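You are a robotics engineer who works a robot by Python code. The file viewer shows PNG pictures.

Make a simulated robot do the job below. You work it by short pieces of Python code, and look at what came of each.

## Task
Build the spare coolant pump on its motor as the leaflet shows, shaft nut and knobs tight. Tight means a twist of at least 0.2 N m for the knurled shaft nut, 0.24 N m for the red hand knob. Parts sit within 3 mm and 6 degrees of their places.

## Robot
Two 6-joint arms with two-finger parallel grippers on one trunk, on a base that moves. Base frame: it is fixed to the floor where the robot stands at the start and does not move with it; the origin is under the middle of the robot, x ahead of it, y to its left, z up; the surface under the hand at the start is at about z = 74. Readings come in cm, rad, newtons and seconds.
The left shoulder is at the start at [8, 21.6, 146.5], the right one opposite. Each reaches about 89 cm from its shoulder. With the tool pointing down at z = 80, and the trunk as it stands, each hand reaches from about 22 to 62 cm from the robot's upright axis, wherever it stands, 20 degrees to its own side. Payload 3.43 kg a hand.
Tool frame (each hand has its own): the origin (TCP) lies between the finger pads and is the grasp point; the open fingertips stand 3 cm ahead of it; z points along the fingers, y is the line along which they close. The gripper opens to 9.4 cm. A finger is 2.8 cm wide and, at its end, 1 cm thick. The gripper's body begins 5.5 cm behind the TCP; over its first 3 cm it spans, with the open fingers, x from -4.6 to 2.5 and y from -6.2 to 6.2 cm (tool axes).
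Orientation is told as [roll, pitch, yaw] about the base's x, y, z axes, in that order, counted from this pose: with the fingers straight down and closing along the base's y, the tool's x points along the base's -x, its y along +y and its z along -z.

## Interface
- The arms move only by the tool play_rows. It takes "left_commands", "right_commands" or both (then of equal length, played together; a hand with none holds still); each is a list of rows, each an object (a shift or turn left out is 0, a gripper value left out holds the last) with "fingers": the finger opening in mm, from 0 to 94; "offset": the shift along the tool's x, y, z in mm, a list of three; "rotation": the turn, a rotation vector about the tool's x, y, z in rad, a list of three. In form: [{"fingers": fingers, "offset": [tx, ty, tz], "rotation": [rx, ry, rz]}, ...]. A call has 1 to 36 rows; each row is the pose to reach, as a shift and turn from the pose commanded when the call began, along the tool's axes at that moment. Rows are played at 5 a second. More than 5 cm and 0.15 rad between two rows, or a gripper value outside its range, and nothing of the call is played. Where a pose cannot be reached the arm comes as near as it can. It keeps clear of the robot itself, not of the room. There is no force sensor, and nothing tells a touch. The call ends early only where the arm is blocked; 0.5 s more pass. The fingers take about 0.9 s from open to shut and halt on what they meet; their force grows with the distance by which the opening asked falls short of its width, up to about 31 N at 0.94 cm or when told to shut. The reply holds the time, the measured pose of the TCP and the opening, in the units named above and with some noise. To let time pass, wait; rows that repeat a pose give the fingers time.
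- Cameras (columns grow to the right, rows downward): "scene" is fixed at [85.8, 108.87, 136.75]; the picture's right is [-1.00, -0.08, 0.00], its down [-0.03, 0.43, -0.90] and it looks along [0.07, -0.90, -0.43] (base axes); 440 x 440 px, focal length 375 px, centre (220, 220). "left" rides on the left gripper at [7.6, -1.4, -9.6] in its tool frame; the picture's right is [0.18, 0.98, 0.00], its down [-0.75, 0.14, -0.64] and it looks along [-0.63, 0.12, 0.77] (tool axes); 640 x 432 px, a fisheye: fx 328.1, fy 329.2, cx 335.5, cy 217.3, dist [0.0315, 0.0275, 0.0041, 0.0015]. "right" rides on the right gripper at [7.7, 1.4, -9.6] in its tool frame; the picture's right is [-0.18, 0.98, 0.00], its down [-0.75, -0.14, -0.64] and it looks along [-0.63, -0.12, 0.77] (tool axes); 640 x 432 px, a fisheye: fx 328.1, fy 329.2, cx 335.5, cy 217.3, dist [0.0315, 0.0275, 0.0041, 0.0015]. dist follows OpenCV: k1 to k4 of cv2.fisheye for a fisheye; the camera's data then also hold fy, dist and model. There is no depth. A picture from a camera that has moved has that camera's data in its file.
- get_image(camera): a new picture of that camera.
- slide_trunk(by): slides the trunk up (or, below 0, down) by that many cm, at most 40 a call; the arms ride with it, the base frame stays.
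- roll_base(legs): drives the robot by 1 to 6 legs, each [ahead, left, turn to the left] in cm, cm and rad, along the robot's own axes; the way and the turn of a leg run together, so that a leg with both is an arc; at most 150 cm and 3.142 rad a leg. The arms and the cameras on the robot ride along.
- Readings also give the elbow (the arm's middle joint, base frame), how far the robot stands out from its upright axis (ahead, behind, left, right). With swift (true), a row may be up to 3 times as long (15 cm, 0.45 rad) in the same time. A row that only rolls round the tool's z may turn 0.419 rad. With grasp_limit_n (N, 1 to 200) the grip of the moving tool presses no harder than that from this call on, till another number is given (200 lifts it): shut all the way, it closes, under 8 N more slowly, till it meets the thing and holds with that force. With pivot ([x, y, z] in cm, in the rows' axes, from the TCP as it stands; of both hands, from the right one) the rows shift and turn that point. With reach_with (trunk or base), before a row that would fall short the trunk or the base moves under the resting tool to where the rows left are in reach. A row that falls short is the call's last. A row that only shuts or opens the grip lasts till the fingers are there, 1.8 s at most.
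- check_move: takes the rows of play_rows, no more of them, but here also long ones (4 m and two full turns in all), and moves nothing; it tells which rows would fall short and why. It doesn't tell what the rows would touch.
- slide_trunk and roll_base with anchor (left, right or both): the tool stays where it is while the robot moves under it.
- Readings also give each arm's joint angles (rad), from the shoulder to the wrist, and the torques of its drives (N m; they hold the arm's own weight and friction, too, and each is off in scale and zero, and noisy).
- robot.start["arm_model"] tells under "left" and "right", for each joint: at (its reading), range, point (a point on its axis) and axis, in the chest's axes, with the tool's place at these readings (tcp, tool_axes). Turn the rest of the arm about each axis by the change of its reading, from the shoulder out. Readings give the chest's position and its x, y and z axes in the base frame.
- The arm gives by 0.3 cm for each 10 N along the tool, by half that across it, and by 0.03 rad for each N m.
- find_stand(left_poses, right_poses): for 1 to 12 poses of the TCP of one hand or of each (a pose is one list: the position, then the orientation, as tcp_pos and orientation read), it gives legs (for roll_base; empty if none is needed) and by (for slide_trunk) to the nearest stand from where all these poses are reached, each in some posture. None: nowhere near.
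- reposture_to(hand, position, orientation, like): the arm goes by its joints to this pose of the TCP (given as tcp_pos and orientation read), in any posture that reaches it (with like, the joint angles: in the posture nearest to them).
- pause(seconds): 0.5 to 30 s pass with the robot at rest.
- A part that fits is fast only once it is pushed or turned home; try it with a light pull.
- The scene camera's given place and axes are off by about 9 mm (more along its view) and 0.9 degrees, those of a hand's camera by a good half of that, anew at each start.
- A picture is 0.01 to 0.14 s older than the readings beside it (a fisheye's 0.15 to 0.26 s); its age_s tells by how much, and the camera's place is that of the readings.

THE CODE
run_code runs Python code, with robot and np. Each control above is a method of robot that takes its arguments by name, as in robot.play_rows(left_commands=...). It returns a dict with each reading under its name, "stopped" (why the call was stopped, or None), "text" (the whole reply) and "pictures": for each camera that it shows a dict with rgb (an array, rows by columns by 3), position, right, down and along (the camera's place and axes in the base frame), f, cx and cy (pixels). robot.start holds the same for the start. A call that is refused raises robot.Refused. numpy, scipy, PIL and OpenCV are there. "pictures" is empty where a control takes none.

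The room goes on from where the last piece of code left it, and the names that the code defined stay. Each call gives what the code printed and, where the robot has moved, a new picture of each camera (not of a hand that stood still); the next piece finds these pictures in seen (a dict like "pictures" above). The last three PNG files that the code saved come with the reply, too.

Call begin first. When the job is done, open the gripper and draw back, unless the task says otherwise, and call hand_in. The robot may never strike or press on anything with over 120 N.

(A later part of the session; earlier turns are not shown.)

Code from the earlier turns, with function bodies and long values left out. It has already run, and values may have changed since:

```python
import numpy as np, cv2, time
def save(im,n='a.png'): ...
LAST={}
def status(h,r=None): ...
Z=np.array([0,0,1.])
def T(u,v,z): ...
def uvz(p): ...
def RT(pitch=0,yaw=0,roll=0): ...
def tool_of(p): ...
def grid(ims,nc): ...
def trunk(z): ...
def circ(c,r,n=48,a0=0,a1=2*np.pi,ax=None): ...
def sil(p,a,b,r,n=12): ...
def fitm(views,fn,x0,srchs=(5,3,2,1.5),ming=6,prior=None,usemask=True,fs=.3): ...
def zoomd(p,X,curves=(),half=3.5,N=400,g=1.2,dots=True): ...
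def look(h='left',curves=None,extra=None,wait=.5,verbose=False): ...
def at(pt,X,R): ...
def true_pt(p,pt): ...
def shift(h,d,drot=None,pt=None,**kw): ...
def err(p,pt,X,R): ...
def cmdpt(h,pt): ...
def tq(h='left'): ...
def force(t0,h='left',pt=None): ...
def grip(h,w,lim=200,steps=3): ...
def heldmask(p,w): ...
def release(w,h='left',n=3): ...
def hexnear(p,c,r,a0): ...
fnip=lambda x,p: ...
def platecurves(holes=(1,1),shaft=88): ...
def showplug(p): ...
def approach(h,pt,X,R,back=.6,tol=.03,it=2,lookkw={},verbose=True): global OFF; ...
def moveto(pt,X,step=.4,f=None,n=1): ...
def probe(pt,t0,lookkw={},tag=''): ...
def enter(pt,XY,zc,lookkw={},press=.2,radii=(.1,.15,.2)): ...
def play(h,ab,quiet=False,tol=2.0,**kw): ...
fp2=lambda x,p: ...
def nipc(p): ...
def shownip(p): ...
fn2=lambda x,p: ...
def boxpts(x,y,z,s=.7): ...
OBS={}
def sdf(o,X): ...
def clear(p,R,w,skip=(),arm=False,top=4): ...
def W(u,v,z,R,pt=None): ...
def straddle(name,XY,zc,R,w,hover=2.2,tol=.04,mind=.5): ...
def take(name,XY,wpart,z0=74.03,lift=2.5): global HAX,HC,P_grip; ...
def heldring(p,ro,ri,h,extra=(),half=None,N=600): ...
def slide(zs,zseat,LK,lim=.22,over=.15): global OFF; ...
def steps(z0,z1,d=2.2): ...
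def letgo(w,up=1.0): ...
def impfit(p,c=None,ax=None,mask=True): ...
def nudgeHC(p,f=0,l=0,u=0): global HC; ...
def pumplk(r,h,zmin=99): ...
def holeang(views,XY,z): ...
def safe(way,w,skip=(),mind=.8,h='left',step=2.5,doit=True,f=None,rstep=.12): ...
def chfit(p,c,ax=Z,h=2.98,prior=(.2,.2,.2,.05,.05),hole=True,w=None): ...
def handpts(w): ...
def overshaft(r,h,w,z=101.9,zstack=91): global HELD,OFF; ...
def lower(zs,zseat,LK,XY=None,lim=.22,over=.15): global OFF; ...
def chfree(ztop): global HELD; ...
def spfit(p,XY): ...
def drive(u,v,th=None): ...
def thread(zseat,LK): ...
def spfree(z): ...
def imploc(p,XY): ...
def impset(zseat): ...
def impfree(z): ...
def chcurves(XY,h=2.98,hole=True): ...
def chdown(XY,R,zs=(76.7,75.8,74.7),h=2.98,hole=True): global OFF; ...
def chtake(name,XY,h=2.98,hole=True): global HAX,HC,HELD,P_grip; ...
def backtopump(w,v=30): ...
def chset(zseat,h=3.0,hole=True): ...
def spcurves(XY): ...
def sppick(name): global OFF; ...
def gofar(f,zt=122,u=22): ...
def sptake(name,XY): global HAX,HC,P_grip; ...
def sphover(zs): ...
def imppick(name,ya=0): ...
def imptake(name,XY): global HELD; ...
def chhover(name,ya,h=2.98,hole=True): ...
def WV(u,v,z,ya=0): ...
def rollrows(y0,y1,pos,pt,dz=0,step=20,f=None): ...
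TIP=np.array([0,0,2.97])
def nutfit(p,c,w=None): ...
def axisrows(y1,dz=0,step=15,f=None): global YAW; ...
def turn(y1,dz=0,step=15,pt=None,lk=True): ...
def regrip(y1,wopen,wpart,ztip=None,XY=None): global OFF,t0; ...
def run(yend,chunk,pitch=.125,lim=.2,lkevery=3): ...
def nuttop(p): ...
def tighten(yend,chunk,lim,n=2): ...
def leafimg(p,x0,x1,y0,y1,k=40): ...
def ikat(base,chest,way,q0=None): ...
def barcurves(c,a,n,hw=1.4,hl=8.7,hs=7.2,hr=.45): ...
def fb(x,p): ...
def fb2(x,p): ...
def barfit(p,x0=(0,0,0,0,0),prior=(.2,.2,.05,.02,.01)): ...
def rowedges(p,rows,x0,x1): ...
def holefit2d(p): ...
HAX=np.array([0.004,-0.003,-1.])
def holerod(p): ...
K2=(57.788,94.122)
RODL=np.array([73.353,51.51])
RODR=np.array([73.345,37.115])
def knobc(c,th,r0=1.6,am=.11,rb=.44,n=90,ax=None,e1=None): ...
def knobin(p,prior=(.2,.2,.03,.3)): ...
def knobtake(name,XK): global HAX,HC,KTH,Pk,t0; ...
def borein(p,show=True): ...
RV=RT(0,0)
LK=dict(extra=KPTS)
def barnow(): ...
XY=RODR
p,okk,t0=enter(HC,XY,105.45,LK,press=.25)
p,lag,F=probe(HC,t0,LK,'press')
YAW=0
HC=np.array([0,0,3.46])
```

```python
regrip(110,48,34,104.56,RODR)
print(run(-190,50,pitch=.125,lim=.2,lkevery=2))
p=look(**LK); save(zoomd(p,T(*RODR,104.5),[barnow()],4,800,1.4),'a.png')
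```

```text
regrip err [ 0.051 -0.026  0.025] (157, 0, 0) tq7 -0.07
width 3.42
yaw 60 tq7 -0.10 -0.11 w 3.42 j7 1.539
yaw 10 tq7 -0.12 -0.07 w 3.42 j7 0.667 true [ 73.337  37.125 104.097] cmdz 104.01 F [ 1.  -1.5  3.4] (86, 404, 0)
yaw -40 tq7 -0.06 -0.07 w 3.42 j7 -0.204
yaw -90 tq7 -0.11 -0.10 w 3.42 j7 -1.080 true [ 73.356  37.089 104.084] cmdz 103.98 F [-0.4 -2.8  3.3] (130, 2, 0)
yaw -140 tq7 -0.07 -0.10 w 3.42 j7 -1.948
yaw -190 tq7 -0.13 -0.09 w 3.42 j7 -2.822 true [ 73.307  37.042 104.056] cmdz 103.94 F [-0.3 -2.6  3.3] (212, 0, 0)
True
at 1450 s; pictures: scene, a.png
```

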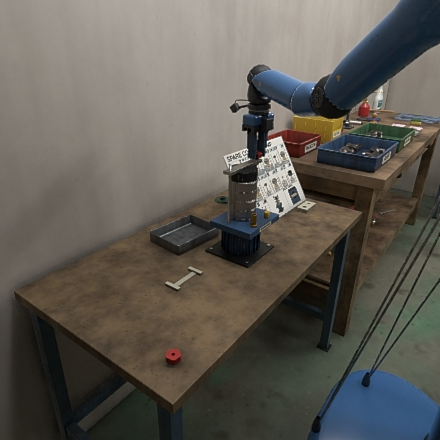

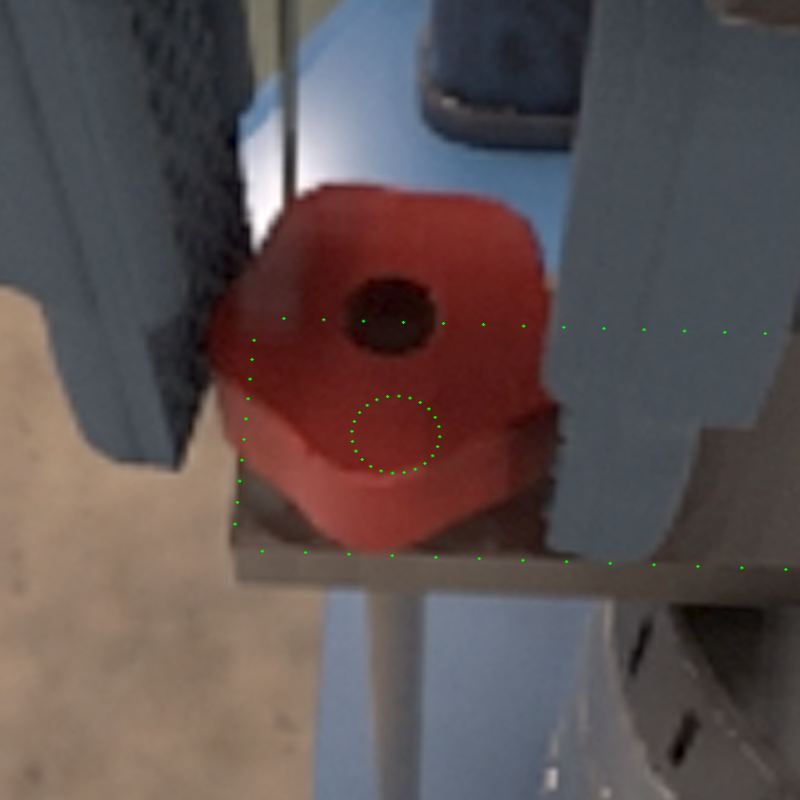

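```python
def knobmeas(XY,z0,yaws=(-60,0),show=True):
    if LAST['left_gripper_width']<4.5: release(52)
    ps=[]
    for ya in yaws:
        play('left',axisrows(ya,0,22),quiet=True); p=look(**LK); p['mask']=heldmask(p,LAST['left_gripper_width']); ps.append(p)
    best=None
    for th in np.radians(np.arange(0,72,12)):
        x,res,n=fitm(ps,lambda x,p:knobc(T(XY[0],XY[1],x[0]),x[1],rb=.44),[z0,th],(4,2,1.5))
        if best is None or res<best[1]: best=(x,res,n)
    x,res,n=best
    xb,r2,n2=fitm(ps,lambda x,p:circ(T(*x[:3]),.44,40),[*XY,x[0]],(3,2,1.5),ming=3,prior=(.03,.03,1))
    print('knob top z %.3f lobe %.1f res %.2f'%(x[0],np.degrees(x[1])%72,res),'bore',xb.round(3),round(r2,2))
    if show: save(np.hstack([zoomd(p,T(*XY,105),[knobc(T(*XY,x[0]),x[1]),barnow()],3.2,600,1.4) for p in ps]),'a.png')
    return x,xb
x,xb=knobmeas(RODR,106.05)
```

```text
knob top z 105.914 lobe 66.9 res 0.53 bore [ 73.335  37.105 105.938] 0.23
at 1456 s; pictures: scene, left, a.png
```

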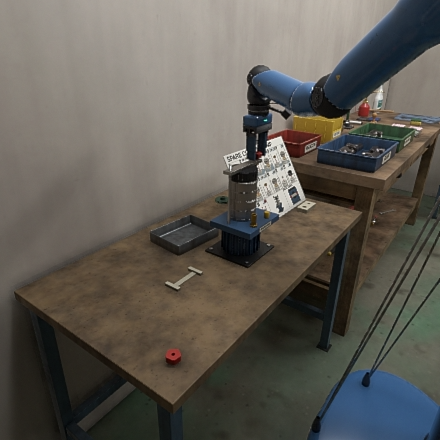

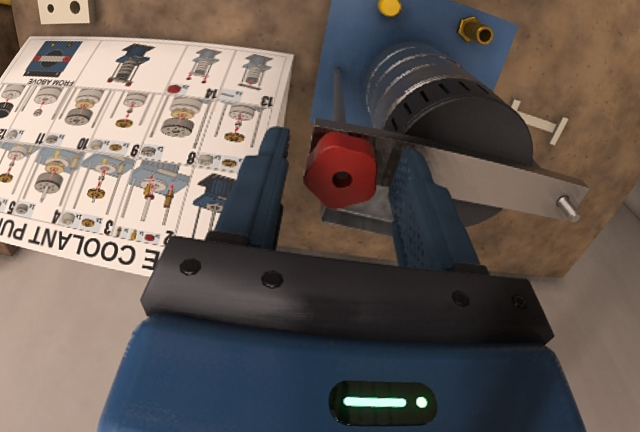

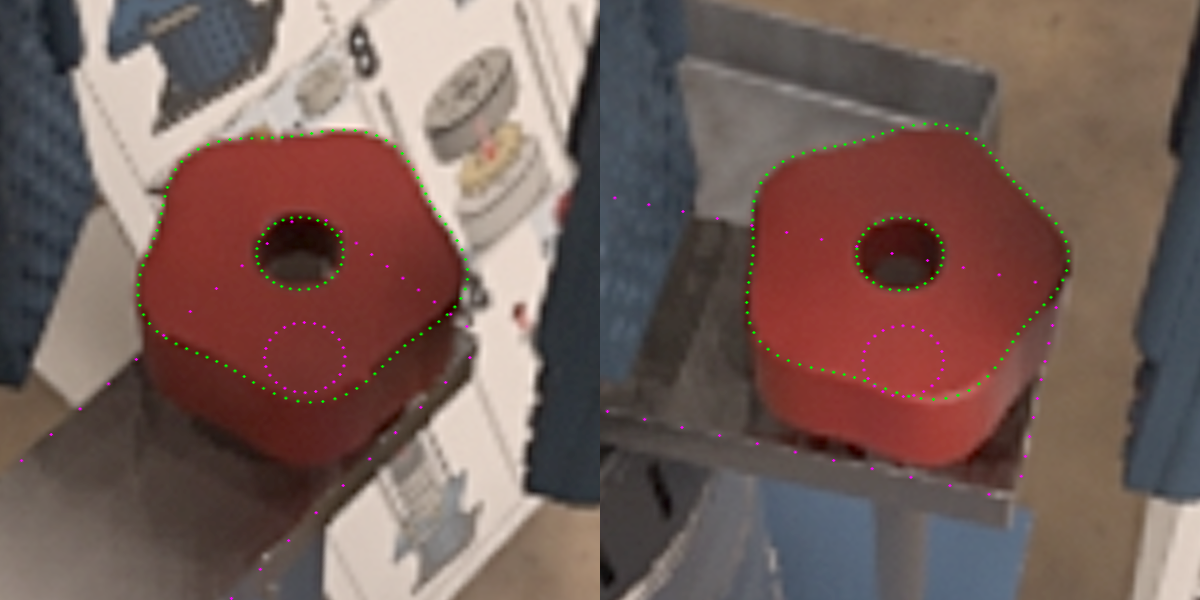

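```python
regrip(135,48,34,104.45,RODR)
print(run(-190,36.2,pitch=.125,lim=.17,lkevery=3))
```

```text
regrip err [ 0.028 -0.034  0.083] (227, 0, 0) tq7 -0.12
  now [ 73.368  37.116 104.469]
width 3.36
yaw 99 tq7 -0.11 -0.10 w 3.36 j7 2.225
yaw 63 tq7 -0.08 -0.07 w 3.36 j7 1.593
yaw 26 tq7 -0.08 -0.04 w 3.36 j7 0.963 true [ 73.284  37.099 103.94 ] cmdz 103.94 F [-2.1 -1.6 -1. ] (106, 238, 0)
yaw -10 tq7 -0.11 -0.04 w 3.36 j7 0.326
yaw -46 tq7 -0.09 -0.10 w 3.36 j7 -0.305
yaw -82 tq7 -0.14 -0.08 w 3.36 j7 -0.941 true [ 73.329  37.16  103.952] cmdz 103.90 F [-1.9 -2.6 -0.7] (154, 3, 0)
yaw -118 tq7 -0.10 -0.10 w 3.36 j7 -1.574
yaw -155 tq7 -0.11 -0.02 w 3.36 j7 -2.208
yaw -190 tq7 -0.08 -0.05 w 3.36 j7 -2.824 true [ 73.354  37.019 103.896] cmdz 103.87 F [-1.1 -3.1 -3.2] (205, 0, 0)
True
at 1477 s; pictures: scene, left
```

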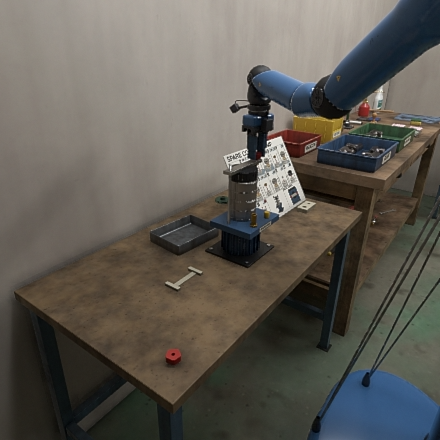

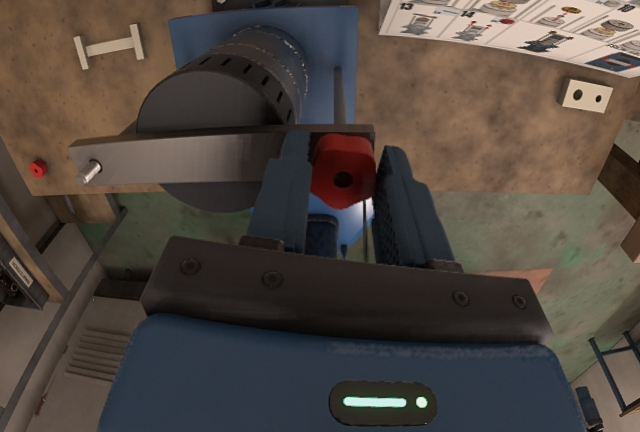

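```python
x,xb=knobmeas(RODR,105.82)
shift('left',Z*4,step=1.0); OBS['knobR']=('cyl',RODR[0],RODR[1],1.75,103.8,105.9)
print(uvz(cmdpt('left',TIP)))
way=[WV(76.4,54,108.2,0),WV(75.5,69,108.2,0),WV(74,72,98,0)]
safe(way,5.2,doit=False)
for o in ikat((13,44),150.3,[WV(74,72,98,0),WV(*K2,98,0)]): print(o)
for o in ikat((13,44),134,[WV(*K2,82,0),WV(*K2,74.5,0)]): print(o)
```

```text
knob top z 105.832 lobe 30.1 res 0.51 bore [ 73.379  37.1   105.81 ] 0.29
[ 73.318  37.16  108.401]
  clearance (2.4, 'knobR', 'tip', 1) of 45 ik 0.0 min|j6| 1.7 every row is in reach
(array([ 0.12,  0.53,  0.  ,  1.18,  0.  , -1.71, -0.12]), np.float64(0.0))
(array([ 0.66,  0.32,  0.  ,  1.5 , -0.  , -1.82, -0.66]), np.float64(0.0))
(array([ 0.66,  0.32,  0.  ,  1.51, -0.  , -1.83, -0.66]), np.float64(0.0))
(array([ 0.66,  0.31,  0.  ,  1.29, -0.  , -1.6 , -0.66]), np.float64(0.0))
at 1483 s; pictures: scene, left, a.png
```

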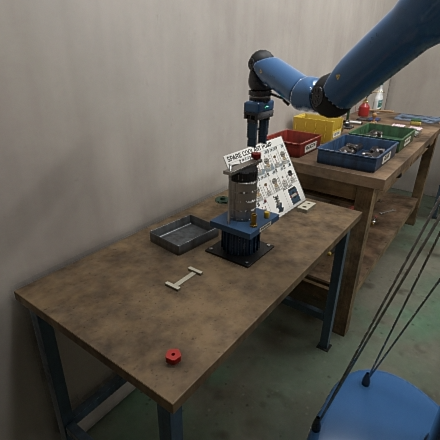

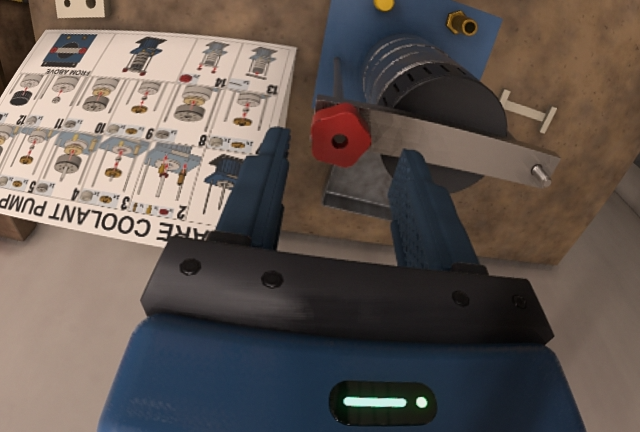

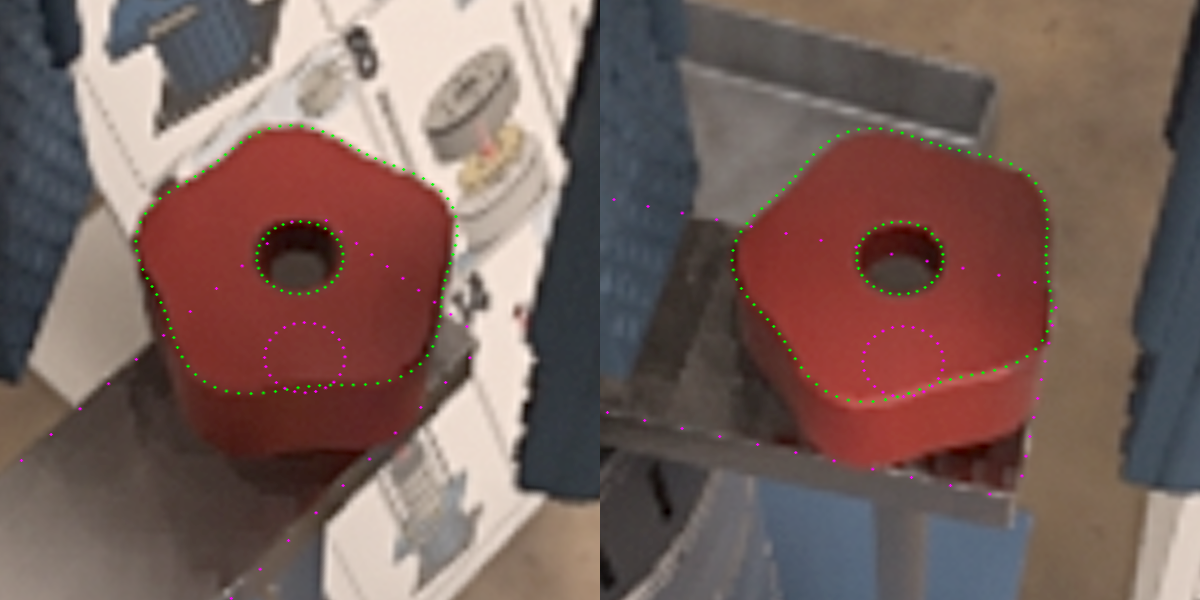

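```python
safe(way+[WV(*K2,98,0)],5.2,f=60)
trunk(134)
KV2=[]; KV2.append(look(verbose=True))
safe([WV(*K2,79,-45)],6.0); KV2.append(look(verbose=True))
safe([WV(K2[0]+2.5,K2[1],77.5,0)],6.0); KV2.append(look(verbose=True))
best=None
for th in np.radians(np.arange(0,72,12)):
    r_=fitm(KV2,lambda x,p:knobc(T(*x[:3]),x[3]),[*K2,76,th],(4,2,1.5))
    if best is None or r_[1]<best[1]: best=r_
XK2=best[0]; print(XK2.round(3),np.degrees(XK2[3]),best[1:])
save(grid([zoomd(p,T(*K2,75.2),[knobc(T(*XK2[:3]),XK2[3])],3,500,1.2) for p in KV2],3),'a.png')
```

```text
clearance (2.4, 'knobR', 'tip', 1) of 73 ik 0.0 min|j6| 1.7 every row is in reach
base (array([ 12.958,  44.005, 134.01 ]), np.float64(-0.5540200200477227))
loc (86, 0, 0) d [ 0.011 -0.026  0.016] [-0.597  0.366 -0.776] sd [0.023 0.017 0.015] res 0.20894262941575903
  clearance (3.2, 'knob2', 'tip', 7) of 8 ik 0.0 min|j6| 1.74 every row is in reach
loc (36, 0, 0) d [-0.027  0.081 -0.067] [ 0.286  0.376 -1.666] sd [0.022 0.017 0.021] res 0.11326224137690133
  clearance (1.9, 'knob2', 'tip', 6) of 8 ik 0.0 min|j6| 1.67 every row is in reach
loc (42, 0, 0) d [-0.025 -0.018  0.047] [-0.388  0.635  0.096] sd [0.025 0.018 0.017] res 0.10951432464892719
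[57.765 94.135 76.075  1.1  ] 63.0304928116642 (np.float64(0.2092818443885425), 360)
at 1498 s; pictures: scene, right, left, a.png
```

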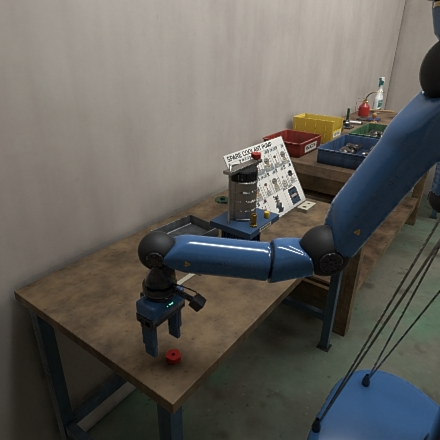

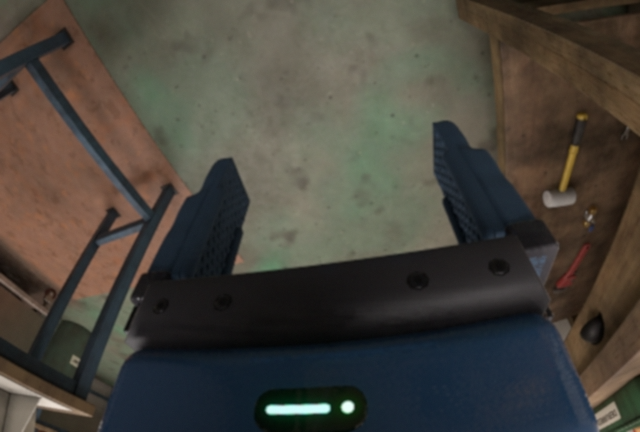

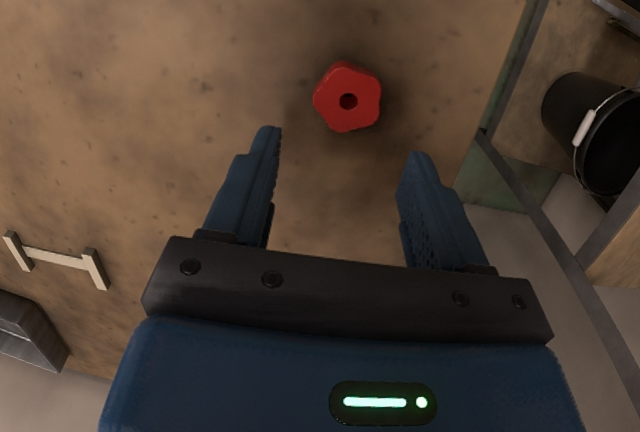

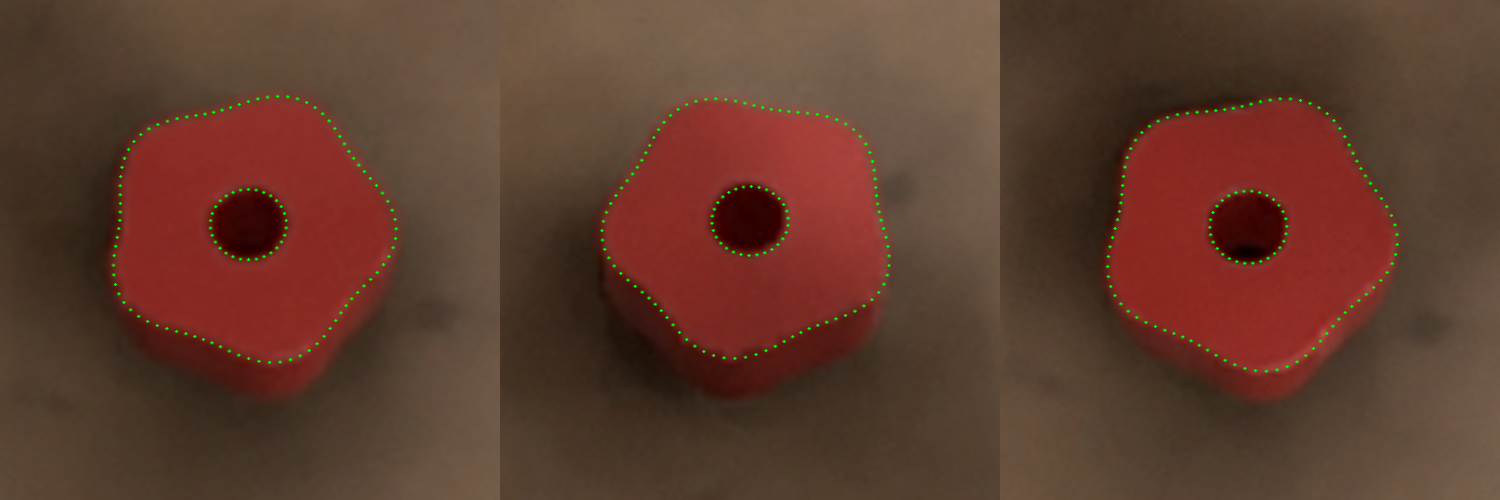

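```python
def knobtake(name,XK):
    global HC,HAX,KTH,t0,Pk
    th=np.degrees(XK[3]); ya=(th-90+36)%72-36; R=RT(0,ya); print('yaw',ya)
    pt=TIP; XY=XK[:2]
    safe([(at(pt,T(*XY,77.2),R),R)],6.0,f=50)
    p=look(); e,w=err(p,pt,T(*XY,77.2),R); print(uvz(e),uvz(w)*1000,p['npts']); assert np.linalg.norm(e)<.5
    shift('left',e-Z*2.0,step=.6); p=look(); e,w=err(p,pt,T(*XY,75.2),R)
    shift('left',e-Z*.65,step=.3)
    p=approach('left',pt,T(*XY,74.58),R,tol=.04,it=2)
    t0=tq(); grip('left',34); p=look(); Pk=p; tp,tR=tool_of(p)
    HC=tR.T@(T(*XY,74.06)-tp); HAX=tR.T@Z; KTH=0; print('HC',HC,HAX.round(4),'F',force(t0,pt=TIP))
    x,cv=borein(p); a=zoomd(p,T(*XY,75.5),[cv],3,600,1.3)
    shift('left',Z*3,step=.6); OBS.pop(name,None); p=look(); x,cv=borein(p); knobin(p,prior=(.2,.2,.0005,.3))
    save(np.hstack([a,zoomd(p,true_pt(p,HC)+Z*1.5,[cv],3,600,1.3)]),'a.png'); return ya,x
YAW,xk=knobtake('knob2',XK2)
```

```text
yaw -26.969507188335797
  clearance (1.5, 'knob2', 'tip', 2) of 5 ik 0.0 min|j6| 1.67 every row is in reach
[-0.105 -0.156  0.101] [-0.887  1.617  1.384] (64, 0, 0)
  appr [-0.02   0.019  0.088] [-2.785  2.25   0.556] (45, 0, 0)
width 3.42
HC [ 0.025 -0.     3.419] [-0.     0.004 -1.   ] F [-0.302  0.045  0.819]
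  bore d [-0.066 -0.005  0.45 ] 0.22 40
  bore d [-0.064 -0.004  0.446] 0.16 40
  knobin d [-0.052 -0.004  0.   ] lobe 2.8 0.46 102
at 1507 s; pictures: scene, left, a.png
```

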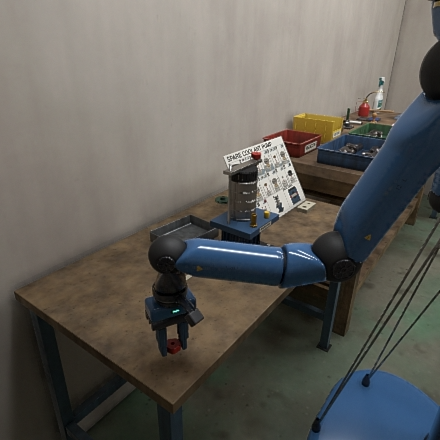

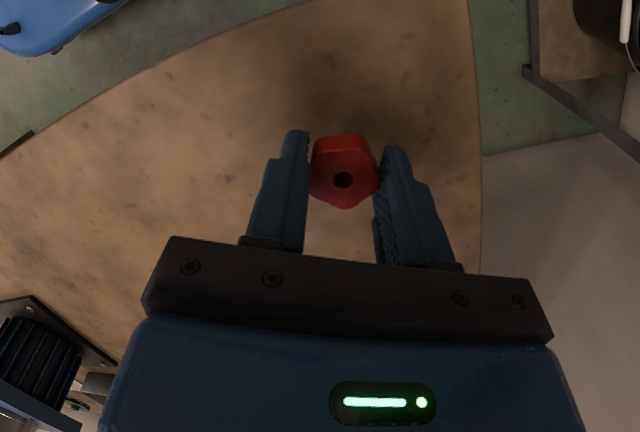

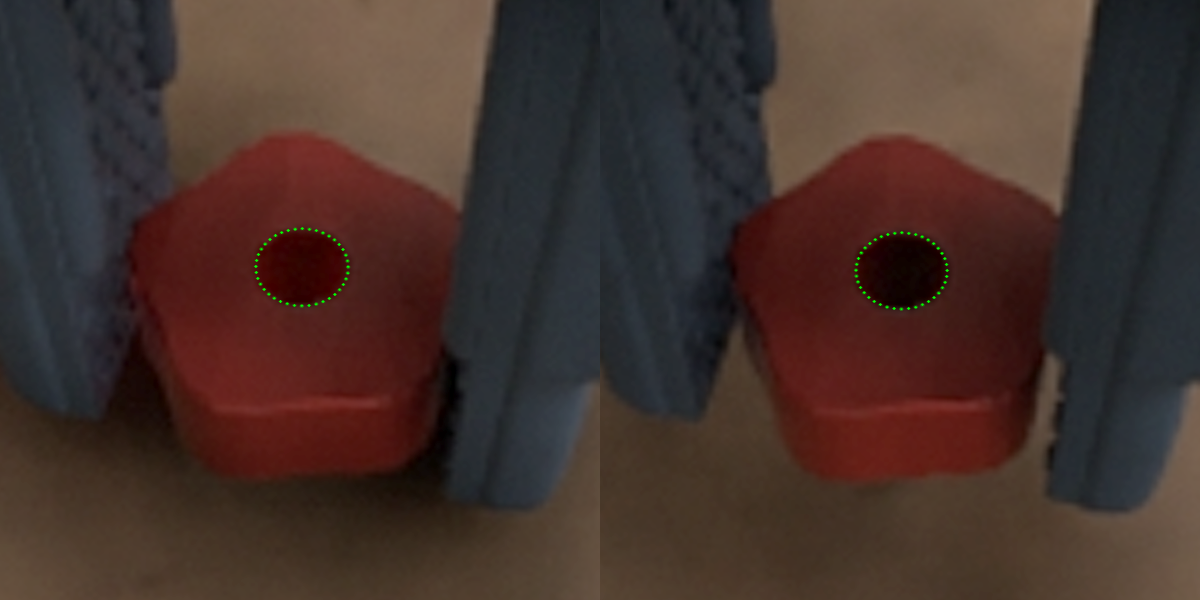

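```python
HC=np.array([-.02,0,3.42]); HELD=(1.75,2.0)
safe([(at(HC,T(*K2,82),RV),RV),(at(HC,T(75,74,88),RV),RV),(at(HC,T(76.4,69,91.3),RV),RV)],3.4); YAW=0
trunk(150.3); print(uvz(cmdpt('left',HC)))
safe([(at(HC,T(76.4,58,107.4),RV),RV),(at(HC,T(*RODL,107.2),RV),RV)],3.4,step=1.5)
status('left')
p=look(verbose=True,**LK); borein(p); e,w=err(p,HC,T(*RODL,107.2),RV); print(uvz(e),uvz(w)*1000)
shift('left',e-Z*.7,step=.5); p=look(**LK); e,w=err(p,HC,T(*RODL,106.5),RV); shift('left',e-Z*.6,step=.3)
p=approach('left',HC,T(*RODL,105.9),RV,lookkw=LK,tol=.04,it=2)
save(zoomd(p,T(*RODL,105.5),[barnow(),sil(p,T(*RODL,103.8),T(*RODL,105.4),.39,8),circ(true_pt(p,HC),.45,16)],4,800,1.3),'a.png')
```

```text
clearance (4.1, 'table', 'held', 0) of 40 ik 0.0 min|j6| 1.73 every row is in reach
base (array([ 12.972,  44.096, 150.22 ]), np.float64(-0.5540200200477227))
[ 76.483  69.025 107.4  ]
  clearance (1.6, 'rodL', 'held', 18) of 20 ik 0.0 min|j6| 1.93 every row is in reach
left t=1517.2 pos [ 89.36   5.31 110.92] rpy [-0.006  0.    -0.553] w 3.42 err [-0.098 -0.005  0.3  ] [-0.005  0.003 -0.   ] j [-0.262  0.597  0.     1.374  0.005 -1.969  0.264]
loc (202, 151, 0) d [-0.114  0.032  0.022] [-0.111  1.164  1.471] sd [0.013 0.018 0.006] res 0.07113223532806501
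  bore d [-0.023  0.     0.445] 0.16 40
[ 0.065 -0.059 -0.139] [5.161 0.391 1.165]
  appr [-0.028 -0.006 -0.027] [4.906 0.579 1.235] (204, 142, 0)
at 1520 s; pictures: scene, right, left, a.png
```

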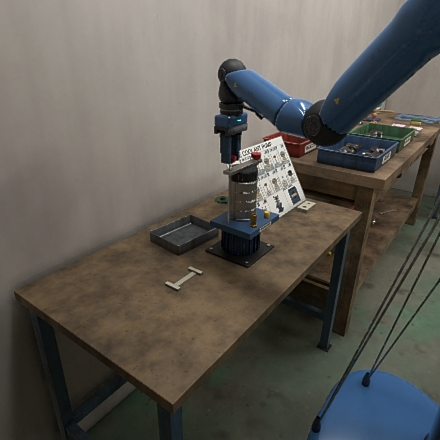

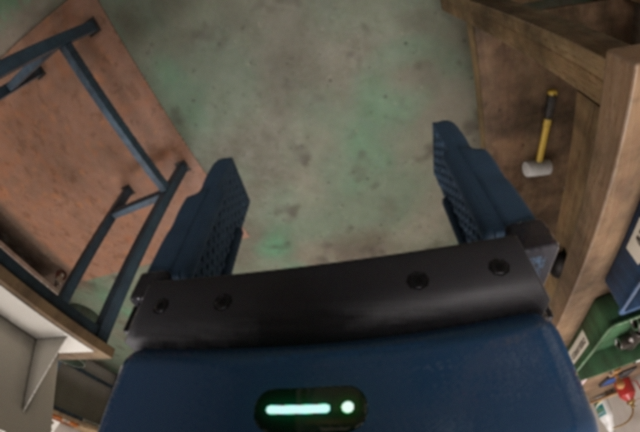

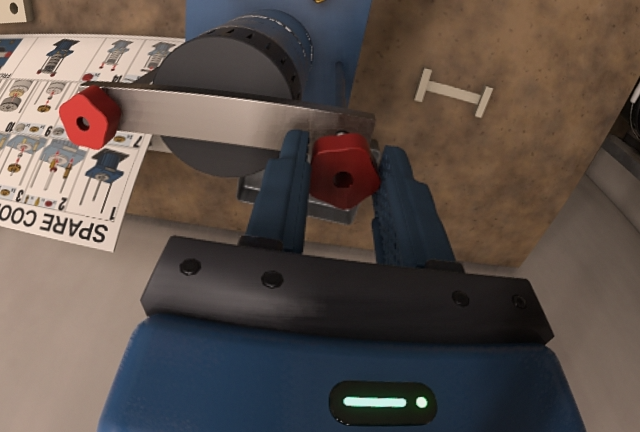

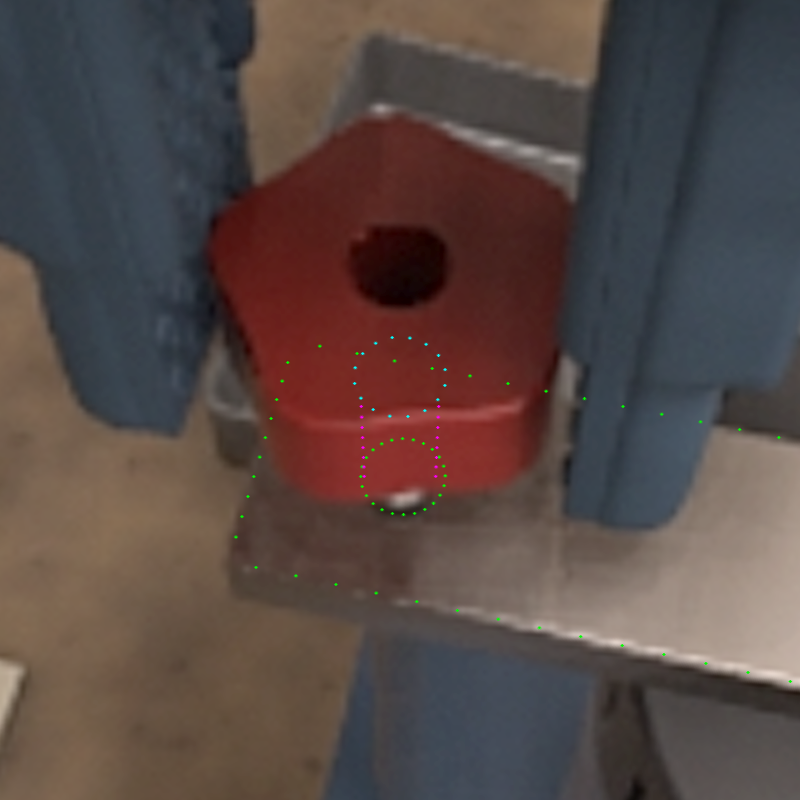

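```python
XY=RODL
p,okk,t0=enter(HC,XY,105.45,LK,press=.25); print(okk)
if okk:
    for z in (104.9,104.6,104.35,104.12):
        moveto(HC,T(*XY,z),step=.15); p,lag,F=probe(HC,t0,LK,'z%.2f'%z)
        if F[2]>3 or lag[2]>.22: break
borein(p)
save(zoomd(p,T(*RODL,105.5),[barnow(),circ(true_pt(p,HC),.45,16)],4,800,1.3),'a.png')
```

```text
touch true [ 73.362  51.447 105.125] lag [ 0.009 -0.063 -0.075] F [0.2 0.2 0.1] w 3.42 (209, 140, 0)
True
z104.90 true [ 73.412  51.458 104.869] lag [ 0.059 -0.052 -0.031] F [0.2 0.5 0.8] w 3.42 (201, 136, 0)
z104.60 true [ 73.4    51.493 104.546] lag [ 0.047 -0.017 -0.054] F [-0.1  0.2  0.1] w 3.42 (210, 132, 0)
z104.35 true [ 73.377  51.519 104.268] lag [ 0.024  0.009 -0.082] F [-1.3  0.2 -0.5] w 3.42 (203, 130, 0)
z104.12 true [ 73.374  51.519 104.265] lag [0.021 0.009 0.145] F [-0.7  0.5  3.8] w 3.42 (200, 130, 0)
  bore d [-0.003 -0.019  0.444] 0.23 40
at 1527 s; pictures: scene, left, a.png
```

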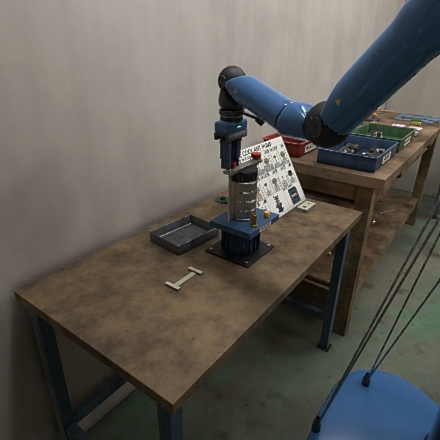

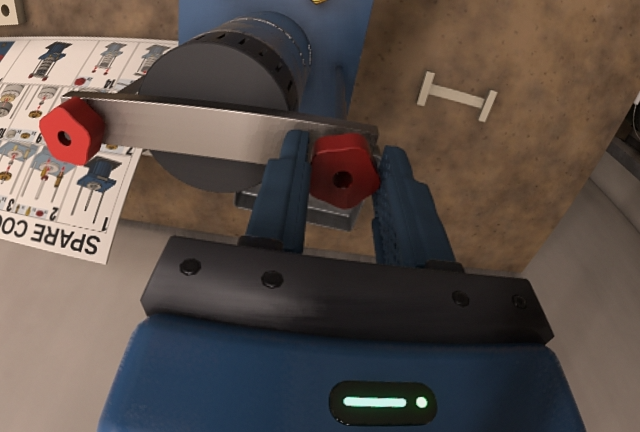

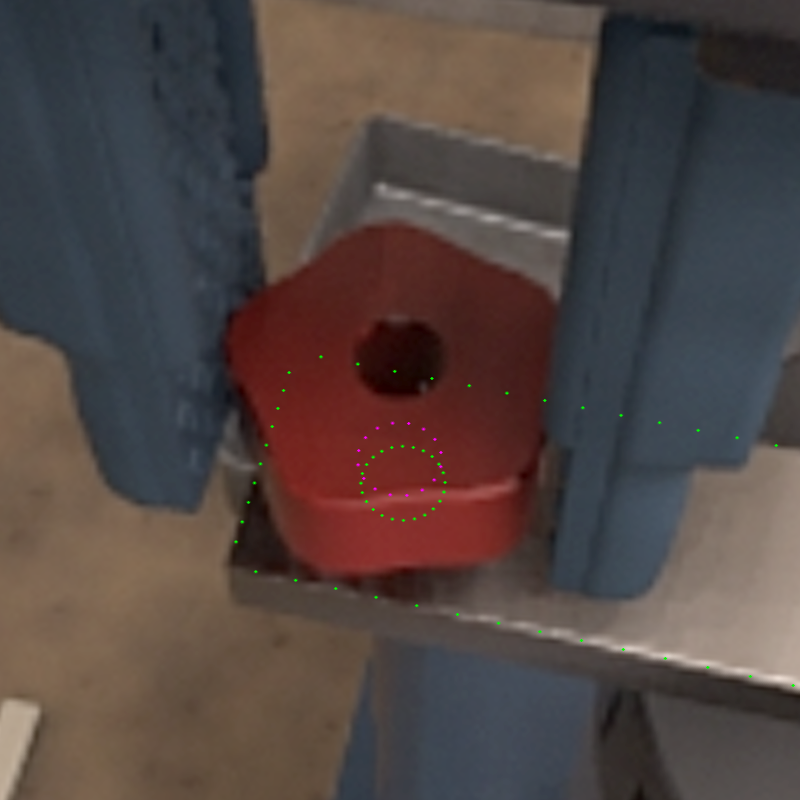

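```python
YAW=0; okk=run(-176,59,pitch=.125,lim=.2,lkevery=3); print(okk)
HELD=None; HC=np.array([0,0,3.46])
if okk:
    regrip(148,48,34,104.68,RODL)
    okk=run(-176,54,pitch=.125,lim=.2,lkevery=2); print(okk)
```

```text
yaw -59 tq7 -0.09 -0.09 w 3.42 j7 -0.764
yaw -118 tq7 -0.07 -0.11 w 3.42 j7 -1.792
yaw -176 tq7 -0.08 -0.08 w 3.42 j7 -2.803 true [ 73.357  51.415 104.207] cmdz 104.06 F [-2.   2.7  6.3] (201, 8, 0)
True
  regrip err [-0.073  0.152  0.249] (200, 0, 0) tq7 -0.09
  now [ 73.35   51.511 104.705]
width 3.44
yaw 94 tq7 -0.05 -0.01 w 3.44 j7 1.906
yaw 40 tq7 -0.04 -0.06 w 3.44 j7 0.958 true [ 73.358  51.566 104.145] cmdz 104.18 F [ 1.5 -2.   1.1] (156, 1, 0)
yaw -14 tq7 -0.08 -0.11 w 3.44 j7 0.016
yaw -68 tq7 -0.06 -0.07 w 3.44 j7 -0.927 true [ 73.407  51.471 104.054] cmdz 104.14 F [ 2.  -3.6 -1.4] (187, 0, 0)
yaw -122 tq7 -0.05 -0.02 w 3.44 j7 -1.869
yaw -176 tq7 -0.06 -0.08 w 3.44 j7 -2.812 true [ 73.341  51.437 104.091] cmdz 104.10 F [-0.6 -2.9 -1.2] (201, 8, 0)
True
at 1551 s; pictures: scene, left
```

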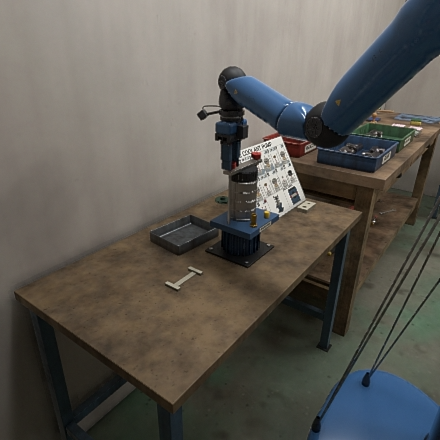

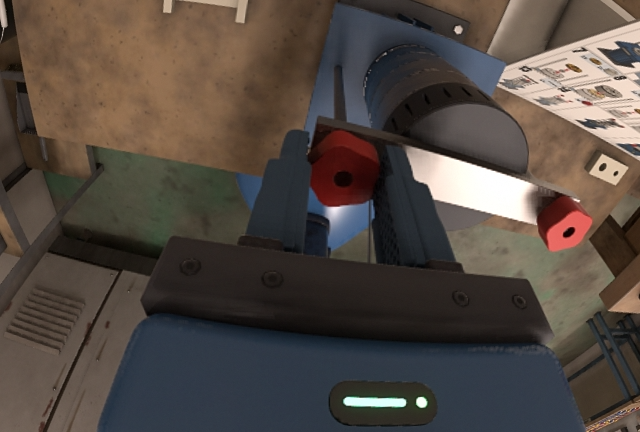

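```python
regrip(148,48,34,104.56,RODL)
okk=run(-176,54,pitch=.125,lim=.2,lkevery=3); print(okk)
if okk:
    regrip(148,48,34,104.45,RODL)
    okk=run(-176,40.5,pitch=.125,lim=.19,lkevery=4); print(okk)
x,xb=knobmeas(RODL,105.82)
```

```text
regrip err [-0.053 -0.016 -0.044] (203, 0, 0) tq7 -0.08
width 3.34
yaw 94 tq7 -0.08 0.00 w 3.34 j7 1.904
yaw 40 tq7 -0.11 -0.05 w 3.34 j7 0.958
yaw -14 tq7 -0.10 -0.07 w 3.34 j7 0.021 true [ 73.419  51.467 104.043] cmdz 104.06 F [ 1.4 -2.6  1.2] (223, 98, 0)
yaw -68 tq7 -0.14 -0.11 w 3.34 j7 -0.925
yaw -122 tq7 -0.09 -0.04 w 3.34 j7 -1.864
yaw -176 tq7 -0.15 -0.09 w 3.31 j7 -2.810 true [ 73.325  51.429 104.008] cmdz 104.00 F [-0.3 -3.2  1. ] (200, 7, 0)
True
  regrip err [-0.037 -0.036 -0.011] (196, 0, 0) tq7 -0.1
width 3.18
yaw 108 tq7 -0.03 0.02 w 3.18 j7 2.140
yaw 67 tq7 -0.08 -0.10 w 3.18 j7 1.429
yaw 26 tq7 -0.05 -0.09 w 3.18 j7 0.723
yaw -14 tq7 -0.16 -0.13 w 3.18 j7 0.014 true [ 73.417  51.467 103.924] cmdz 103.91 F [ 2.7 -3.5 -0.9] (220, 99, 0)
yaw -54 tq7 -0.10 -0.11 w 3.18 j7 -0.688
yaw -95 tq7 -0.10 -0.08 w 3.18 j7 -1.401
yaw -136 tq7 -0.10 -0.09 w 3.18 j7 -2.105
yaw -176 tq7 -0.13 -0.07 w 3.18 j7 -2.812 true [ 73.326  51.453 103.914] cmdz 103.86 F [-0.1 -2.9 -0.7] (203, 7, 0)
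True
knob top z 105.842 lobe 18.3 res 0.44 bore [ 73.359  51.505 105.865] 0.25
at 1593 s; pictures: scene, left, a.png
```

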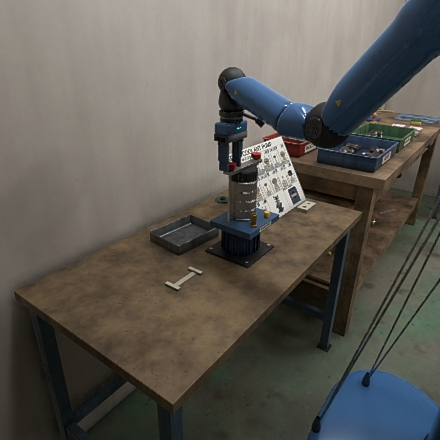

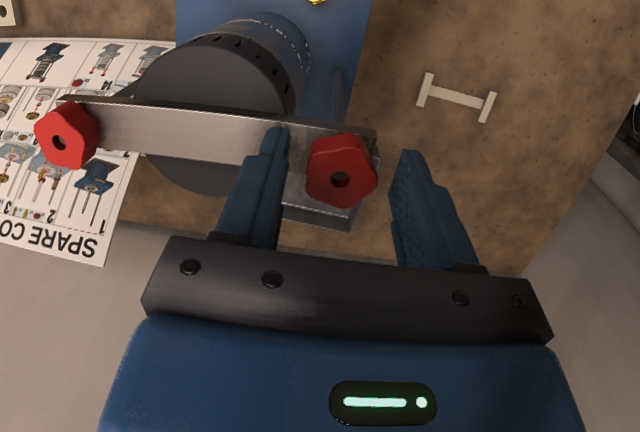

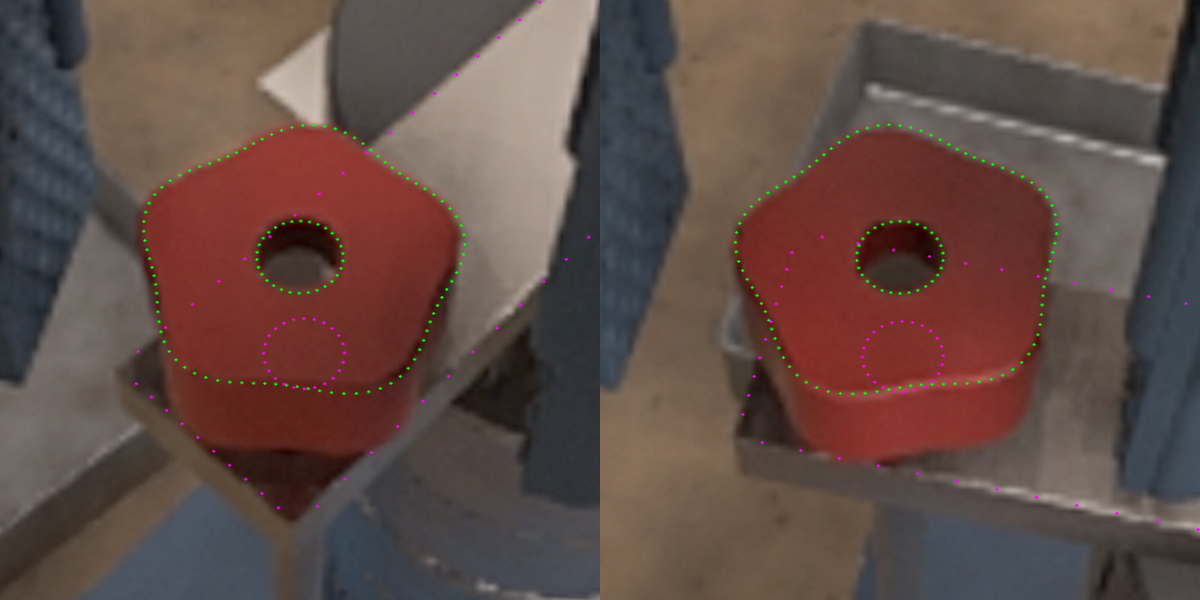

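```python
regrip(139,48,34,104.36,RODL)
r_=tighten(-176,20,.22)
print(type(r_), YAW)
```

```text
regrip err [ 0.026  0.011 -0.039] (170, 0, 0) tq7 -0.1
width 3.21
yaw 119 tq7 -0.11 0.01 w 3.21 j7 2.340
yaw 99 tq7 -0.12 0.02 w 3.21 j7 1.993
yaw 79 tq7 -0.08 0.00 w 3.21 j7 1.644
yaw 59 tq7 -0.10 -0.03 w 3.21 j7 1.293
yaw 39 tq7 -0.11 -0.12 w 3.21 j7 0.941
yaw 19 tq7 -0.11 -0.08 w 3.21 j7 0.590
yaw -1 tq7 -0.08 -0.11 w 3.21 j7 0.244
yaw -21 tq7 -0.08 -0.05 w 3.21 j7 -0.105
yaw -41 tq7 -0.09 -0.07 w 3.21 j7 -0.454
yaw -61 tq7 -0.13 -0.01 w 3.21 j7 -0.803
yaw -81 tq7 -0.11 -0.08 w 3.21 j7 -1.152
yaw -101 tq7 -0.08 -0.05 w 3.21 j7 -1.499
yaw -121 tq7 -0.08 -0.07 w 3.21 j7 -1.852
yaw -141 tq7 -0.10 -0.10 w 3.21 j7 -2.201
yaw -161 tq7 -0.10 -0.09 w 3.21 j7 -2.550
yaw -176 tq7 -0.14 -0.05 w 3.21 j7 -2.813
<class 'numpy.ndarray'> -176
at 1618 s; pictures: scene, left
```

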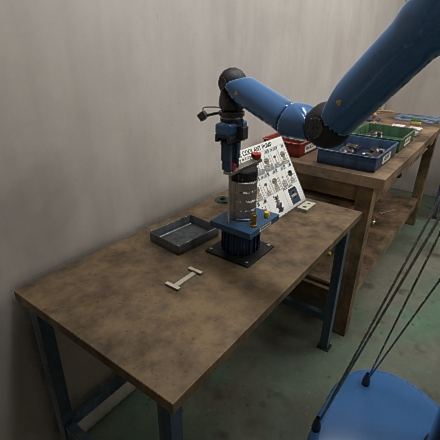

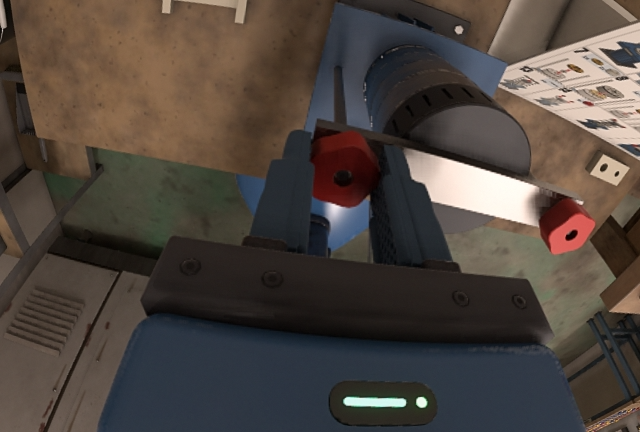

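```python
x,xb=knobmeas(RODL,105.75)
regrip(139,48,34,104.3,RODL)
r_=tighten(-176,15,.22)
print(YAW)
```

```text
knob top z 105.710 lobe 68.0 res 0.46 bore [ 73.383  51.515 105.693] 0.22
  regrip err [-0.096  0.023  0.054] (170, 0, 0) tq7 -0.09
  now [ 73.26   51.539 104.379]
width 3.2
yaw 124 tq7 -0.20 -0.09 w 3.20 j7 2.428
yaw 109 tq7 -0.16 -0.16 w 3.20 j7 2.168
yaw 94 tq7 -0.20 -0.19 w 3.20 j7 1.904
yaw 79 tq7 -0.20 -0.15 w 3.20 j7 1.644
yaw 64 tq7 -0.20 -0.18 w 3.20 j7 1.381
yaw 49 tq7 -0.22 -0.16 w 3.20 j7 1.117
yaw 34 tq7 -0.27 -0.16 w 3.20 j7 0.860
34
at 1640 s; pictures: scene, left, a.png
```

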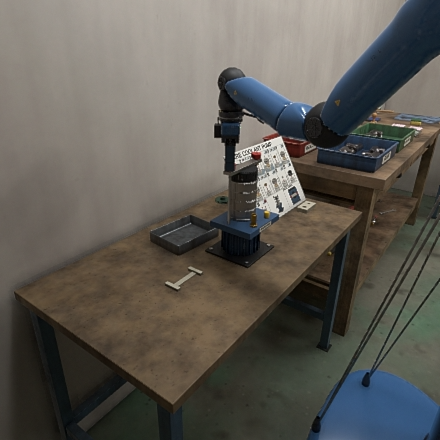

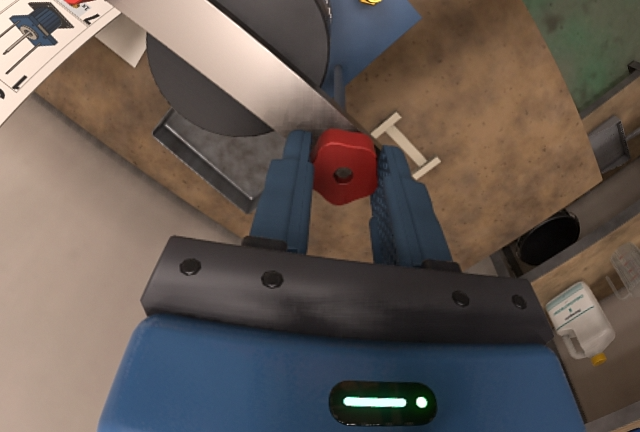

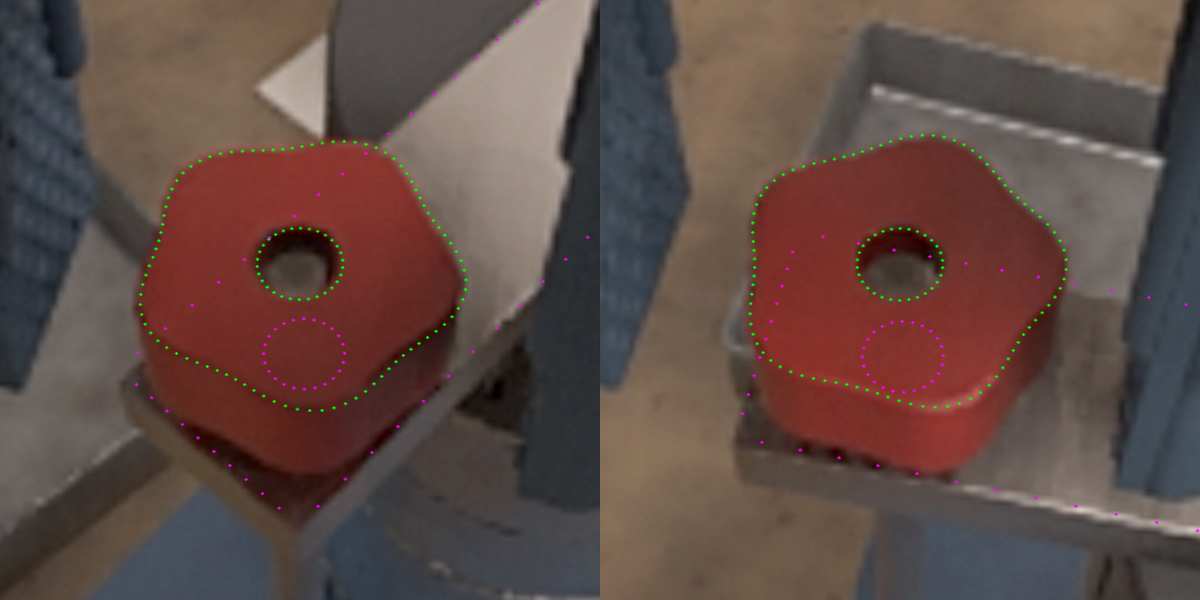

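```python
OBS['knobL']=('cyl',RODL[0],RODL[1],1.75,103.8,105.8)
def switch(XY,name,other,ztip=104.35):
    global YAW
    if LAST['left_gripper_width']<4.5: release(52)
    play('left',axisrows(0,0,22),quiet=True)
    shift('left',Z*2.7,step=.8)
    c=uvz(cmdpt('left',TIP))
    safe([WV(c[0],c[1],107.0,0),WV(*XY,107.0,0)],5.2,step=1.5,mind=.6); YAW=0
    p=look(**LK); e,w=err(p,TIP,T(*XY,107.0),RV); print(uvz(e),uvz(w)*1000); assert np.linalg.norm(e)<.5
    shift('left',e-Z*(107.0-ztip-.6),step=.6); p=look(**LK); e,w=err(p,TIP,T(*XY,ztip+.6),RV)
    shift('left',e-Z*.6,step=.3)
switch(RODR,'knobR','knobL')
x,xb=knobmeas(RODR,105.82)
regrip(135,48,34,104.35,RODR)
r_=tighten(-190,15,.22); print(YAW)
```

```text
clearance (1.1, 'knobR', 'tip', 10) of 16 ik 0.0 min|j6| 1.8 every row is in reach
[ 0.039 -0.069 -0.082] [3.557 2.589 3.696]
knob top z 105.805 lobe 29.5 res 0.49 bore [ 73.371  37.107 105.79 ] 0.21
  regrip err [-0.073  0.07  -0.014] (230, 0, 0) tq7 -0.08
  now [ 73.366  37.125 104.415]
width 3.21
yaw 120 tq7 -0.07 -0.05 w 3.21 j7 2.597
yaw 105 tq7 -0.07 -0.08 w 3.21 j7 2.332
yaw 90 tq7 -0.13 -0.08 w 3.21 j7 2.072
yaw 75 tq7 -0.11 -0.13 w 3.21 j7 1.808
yaw 60 tq7 -0.18 -0.03 w 3.21 j7 1.546
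yaw 45 tq7 -0.16 -0.08 w 3.21 j7 1.286
yaw 30 tq7 -0.16 -0.01 w 3.21 j7 1.019
yaw 15 tq7 -0.17 -0.06 w 3.21 j7 0.764
yaw 0 tq7 -0.11 -0.17 w 3.21 j7 0.494
yaw -15 tq7 -0.18 -0.17 w 3.21 j7 0.234
yaw -30 tq7 -0.15 -0.12 w 3.21 j7 -0.026
yaw -45 tq7 -0.17 -0.13 w 3.21 j7 -0.284
yaw -60 tq7 -0.19 -0.12 w 3.21 j7 -0.550
yaw -75 tq7 -0.21 -0.14 w 3.21 j7 -0.808
yaw -90 tq7 -0.22 -0.15 w 3.21 j7 -1.070
yaw -105 tq7 -0.25 -0.15 w 3.21 j7 -1.332
-105
at 1680 s; pictures: scene, left, a.png
```

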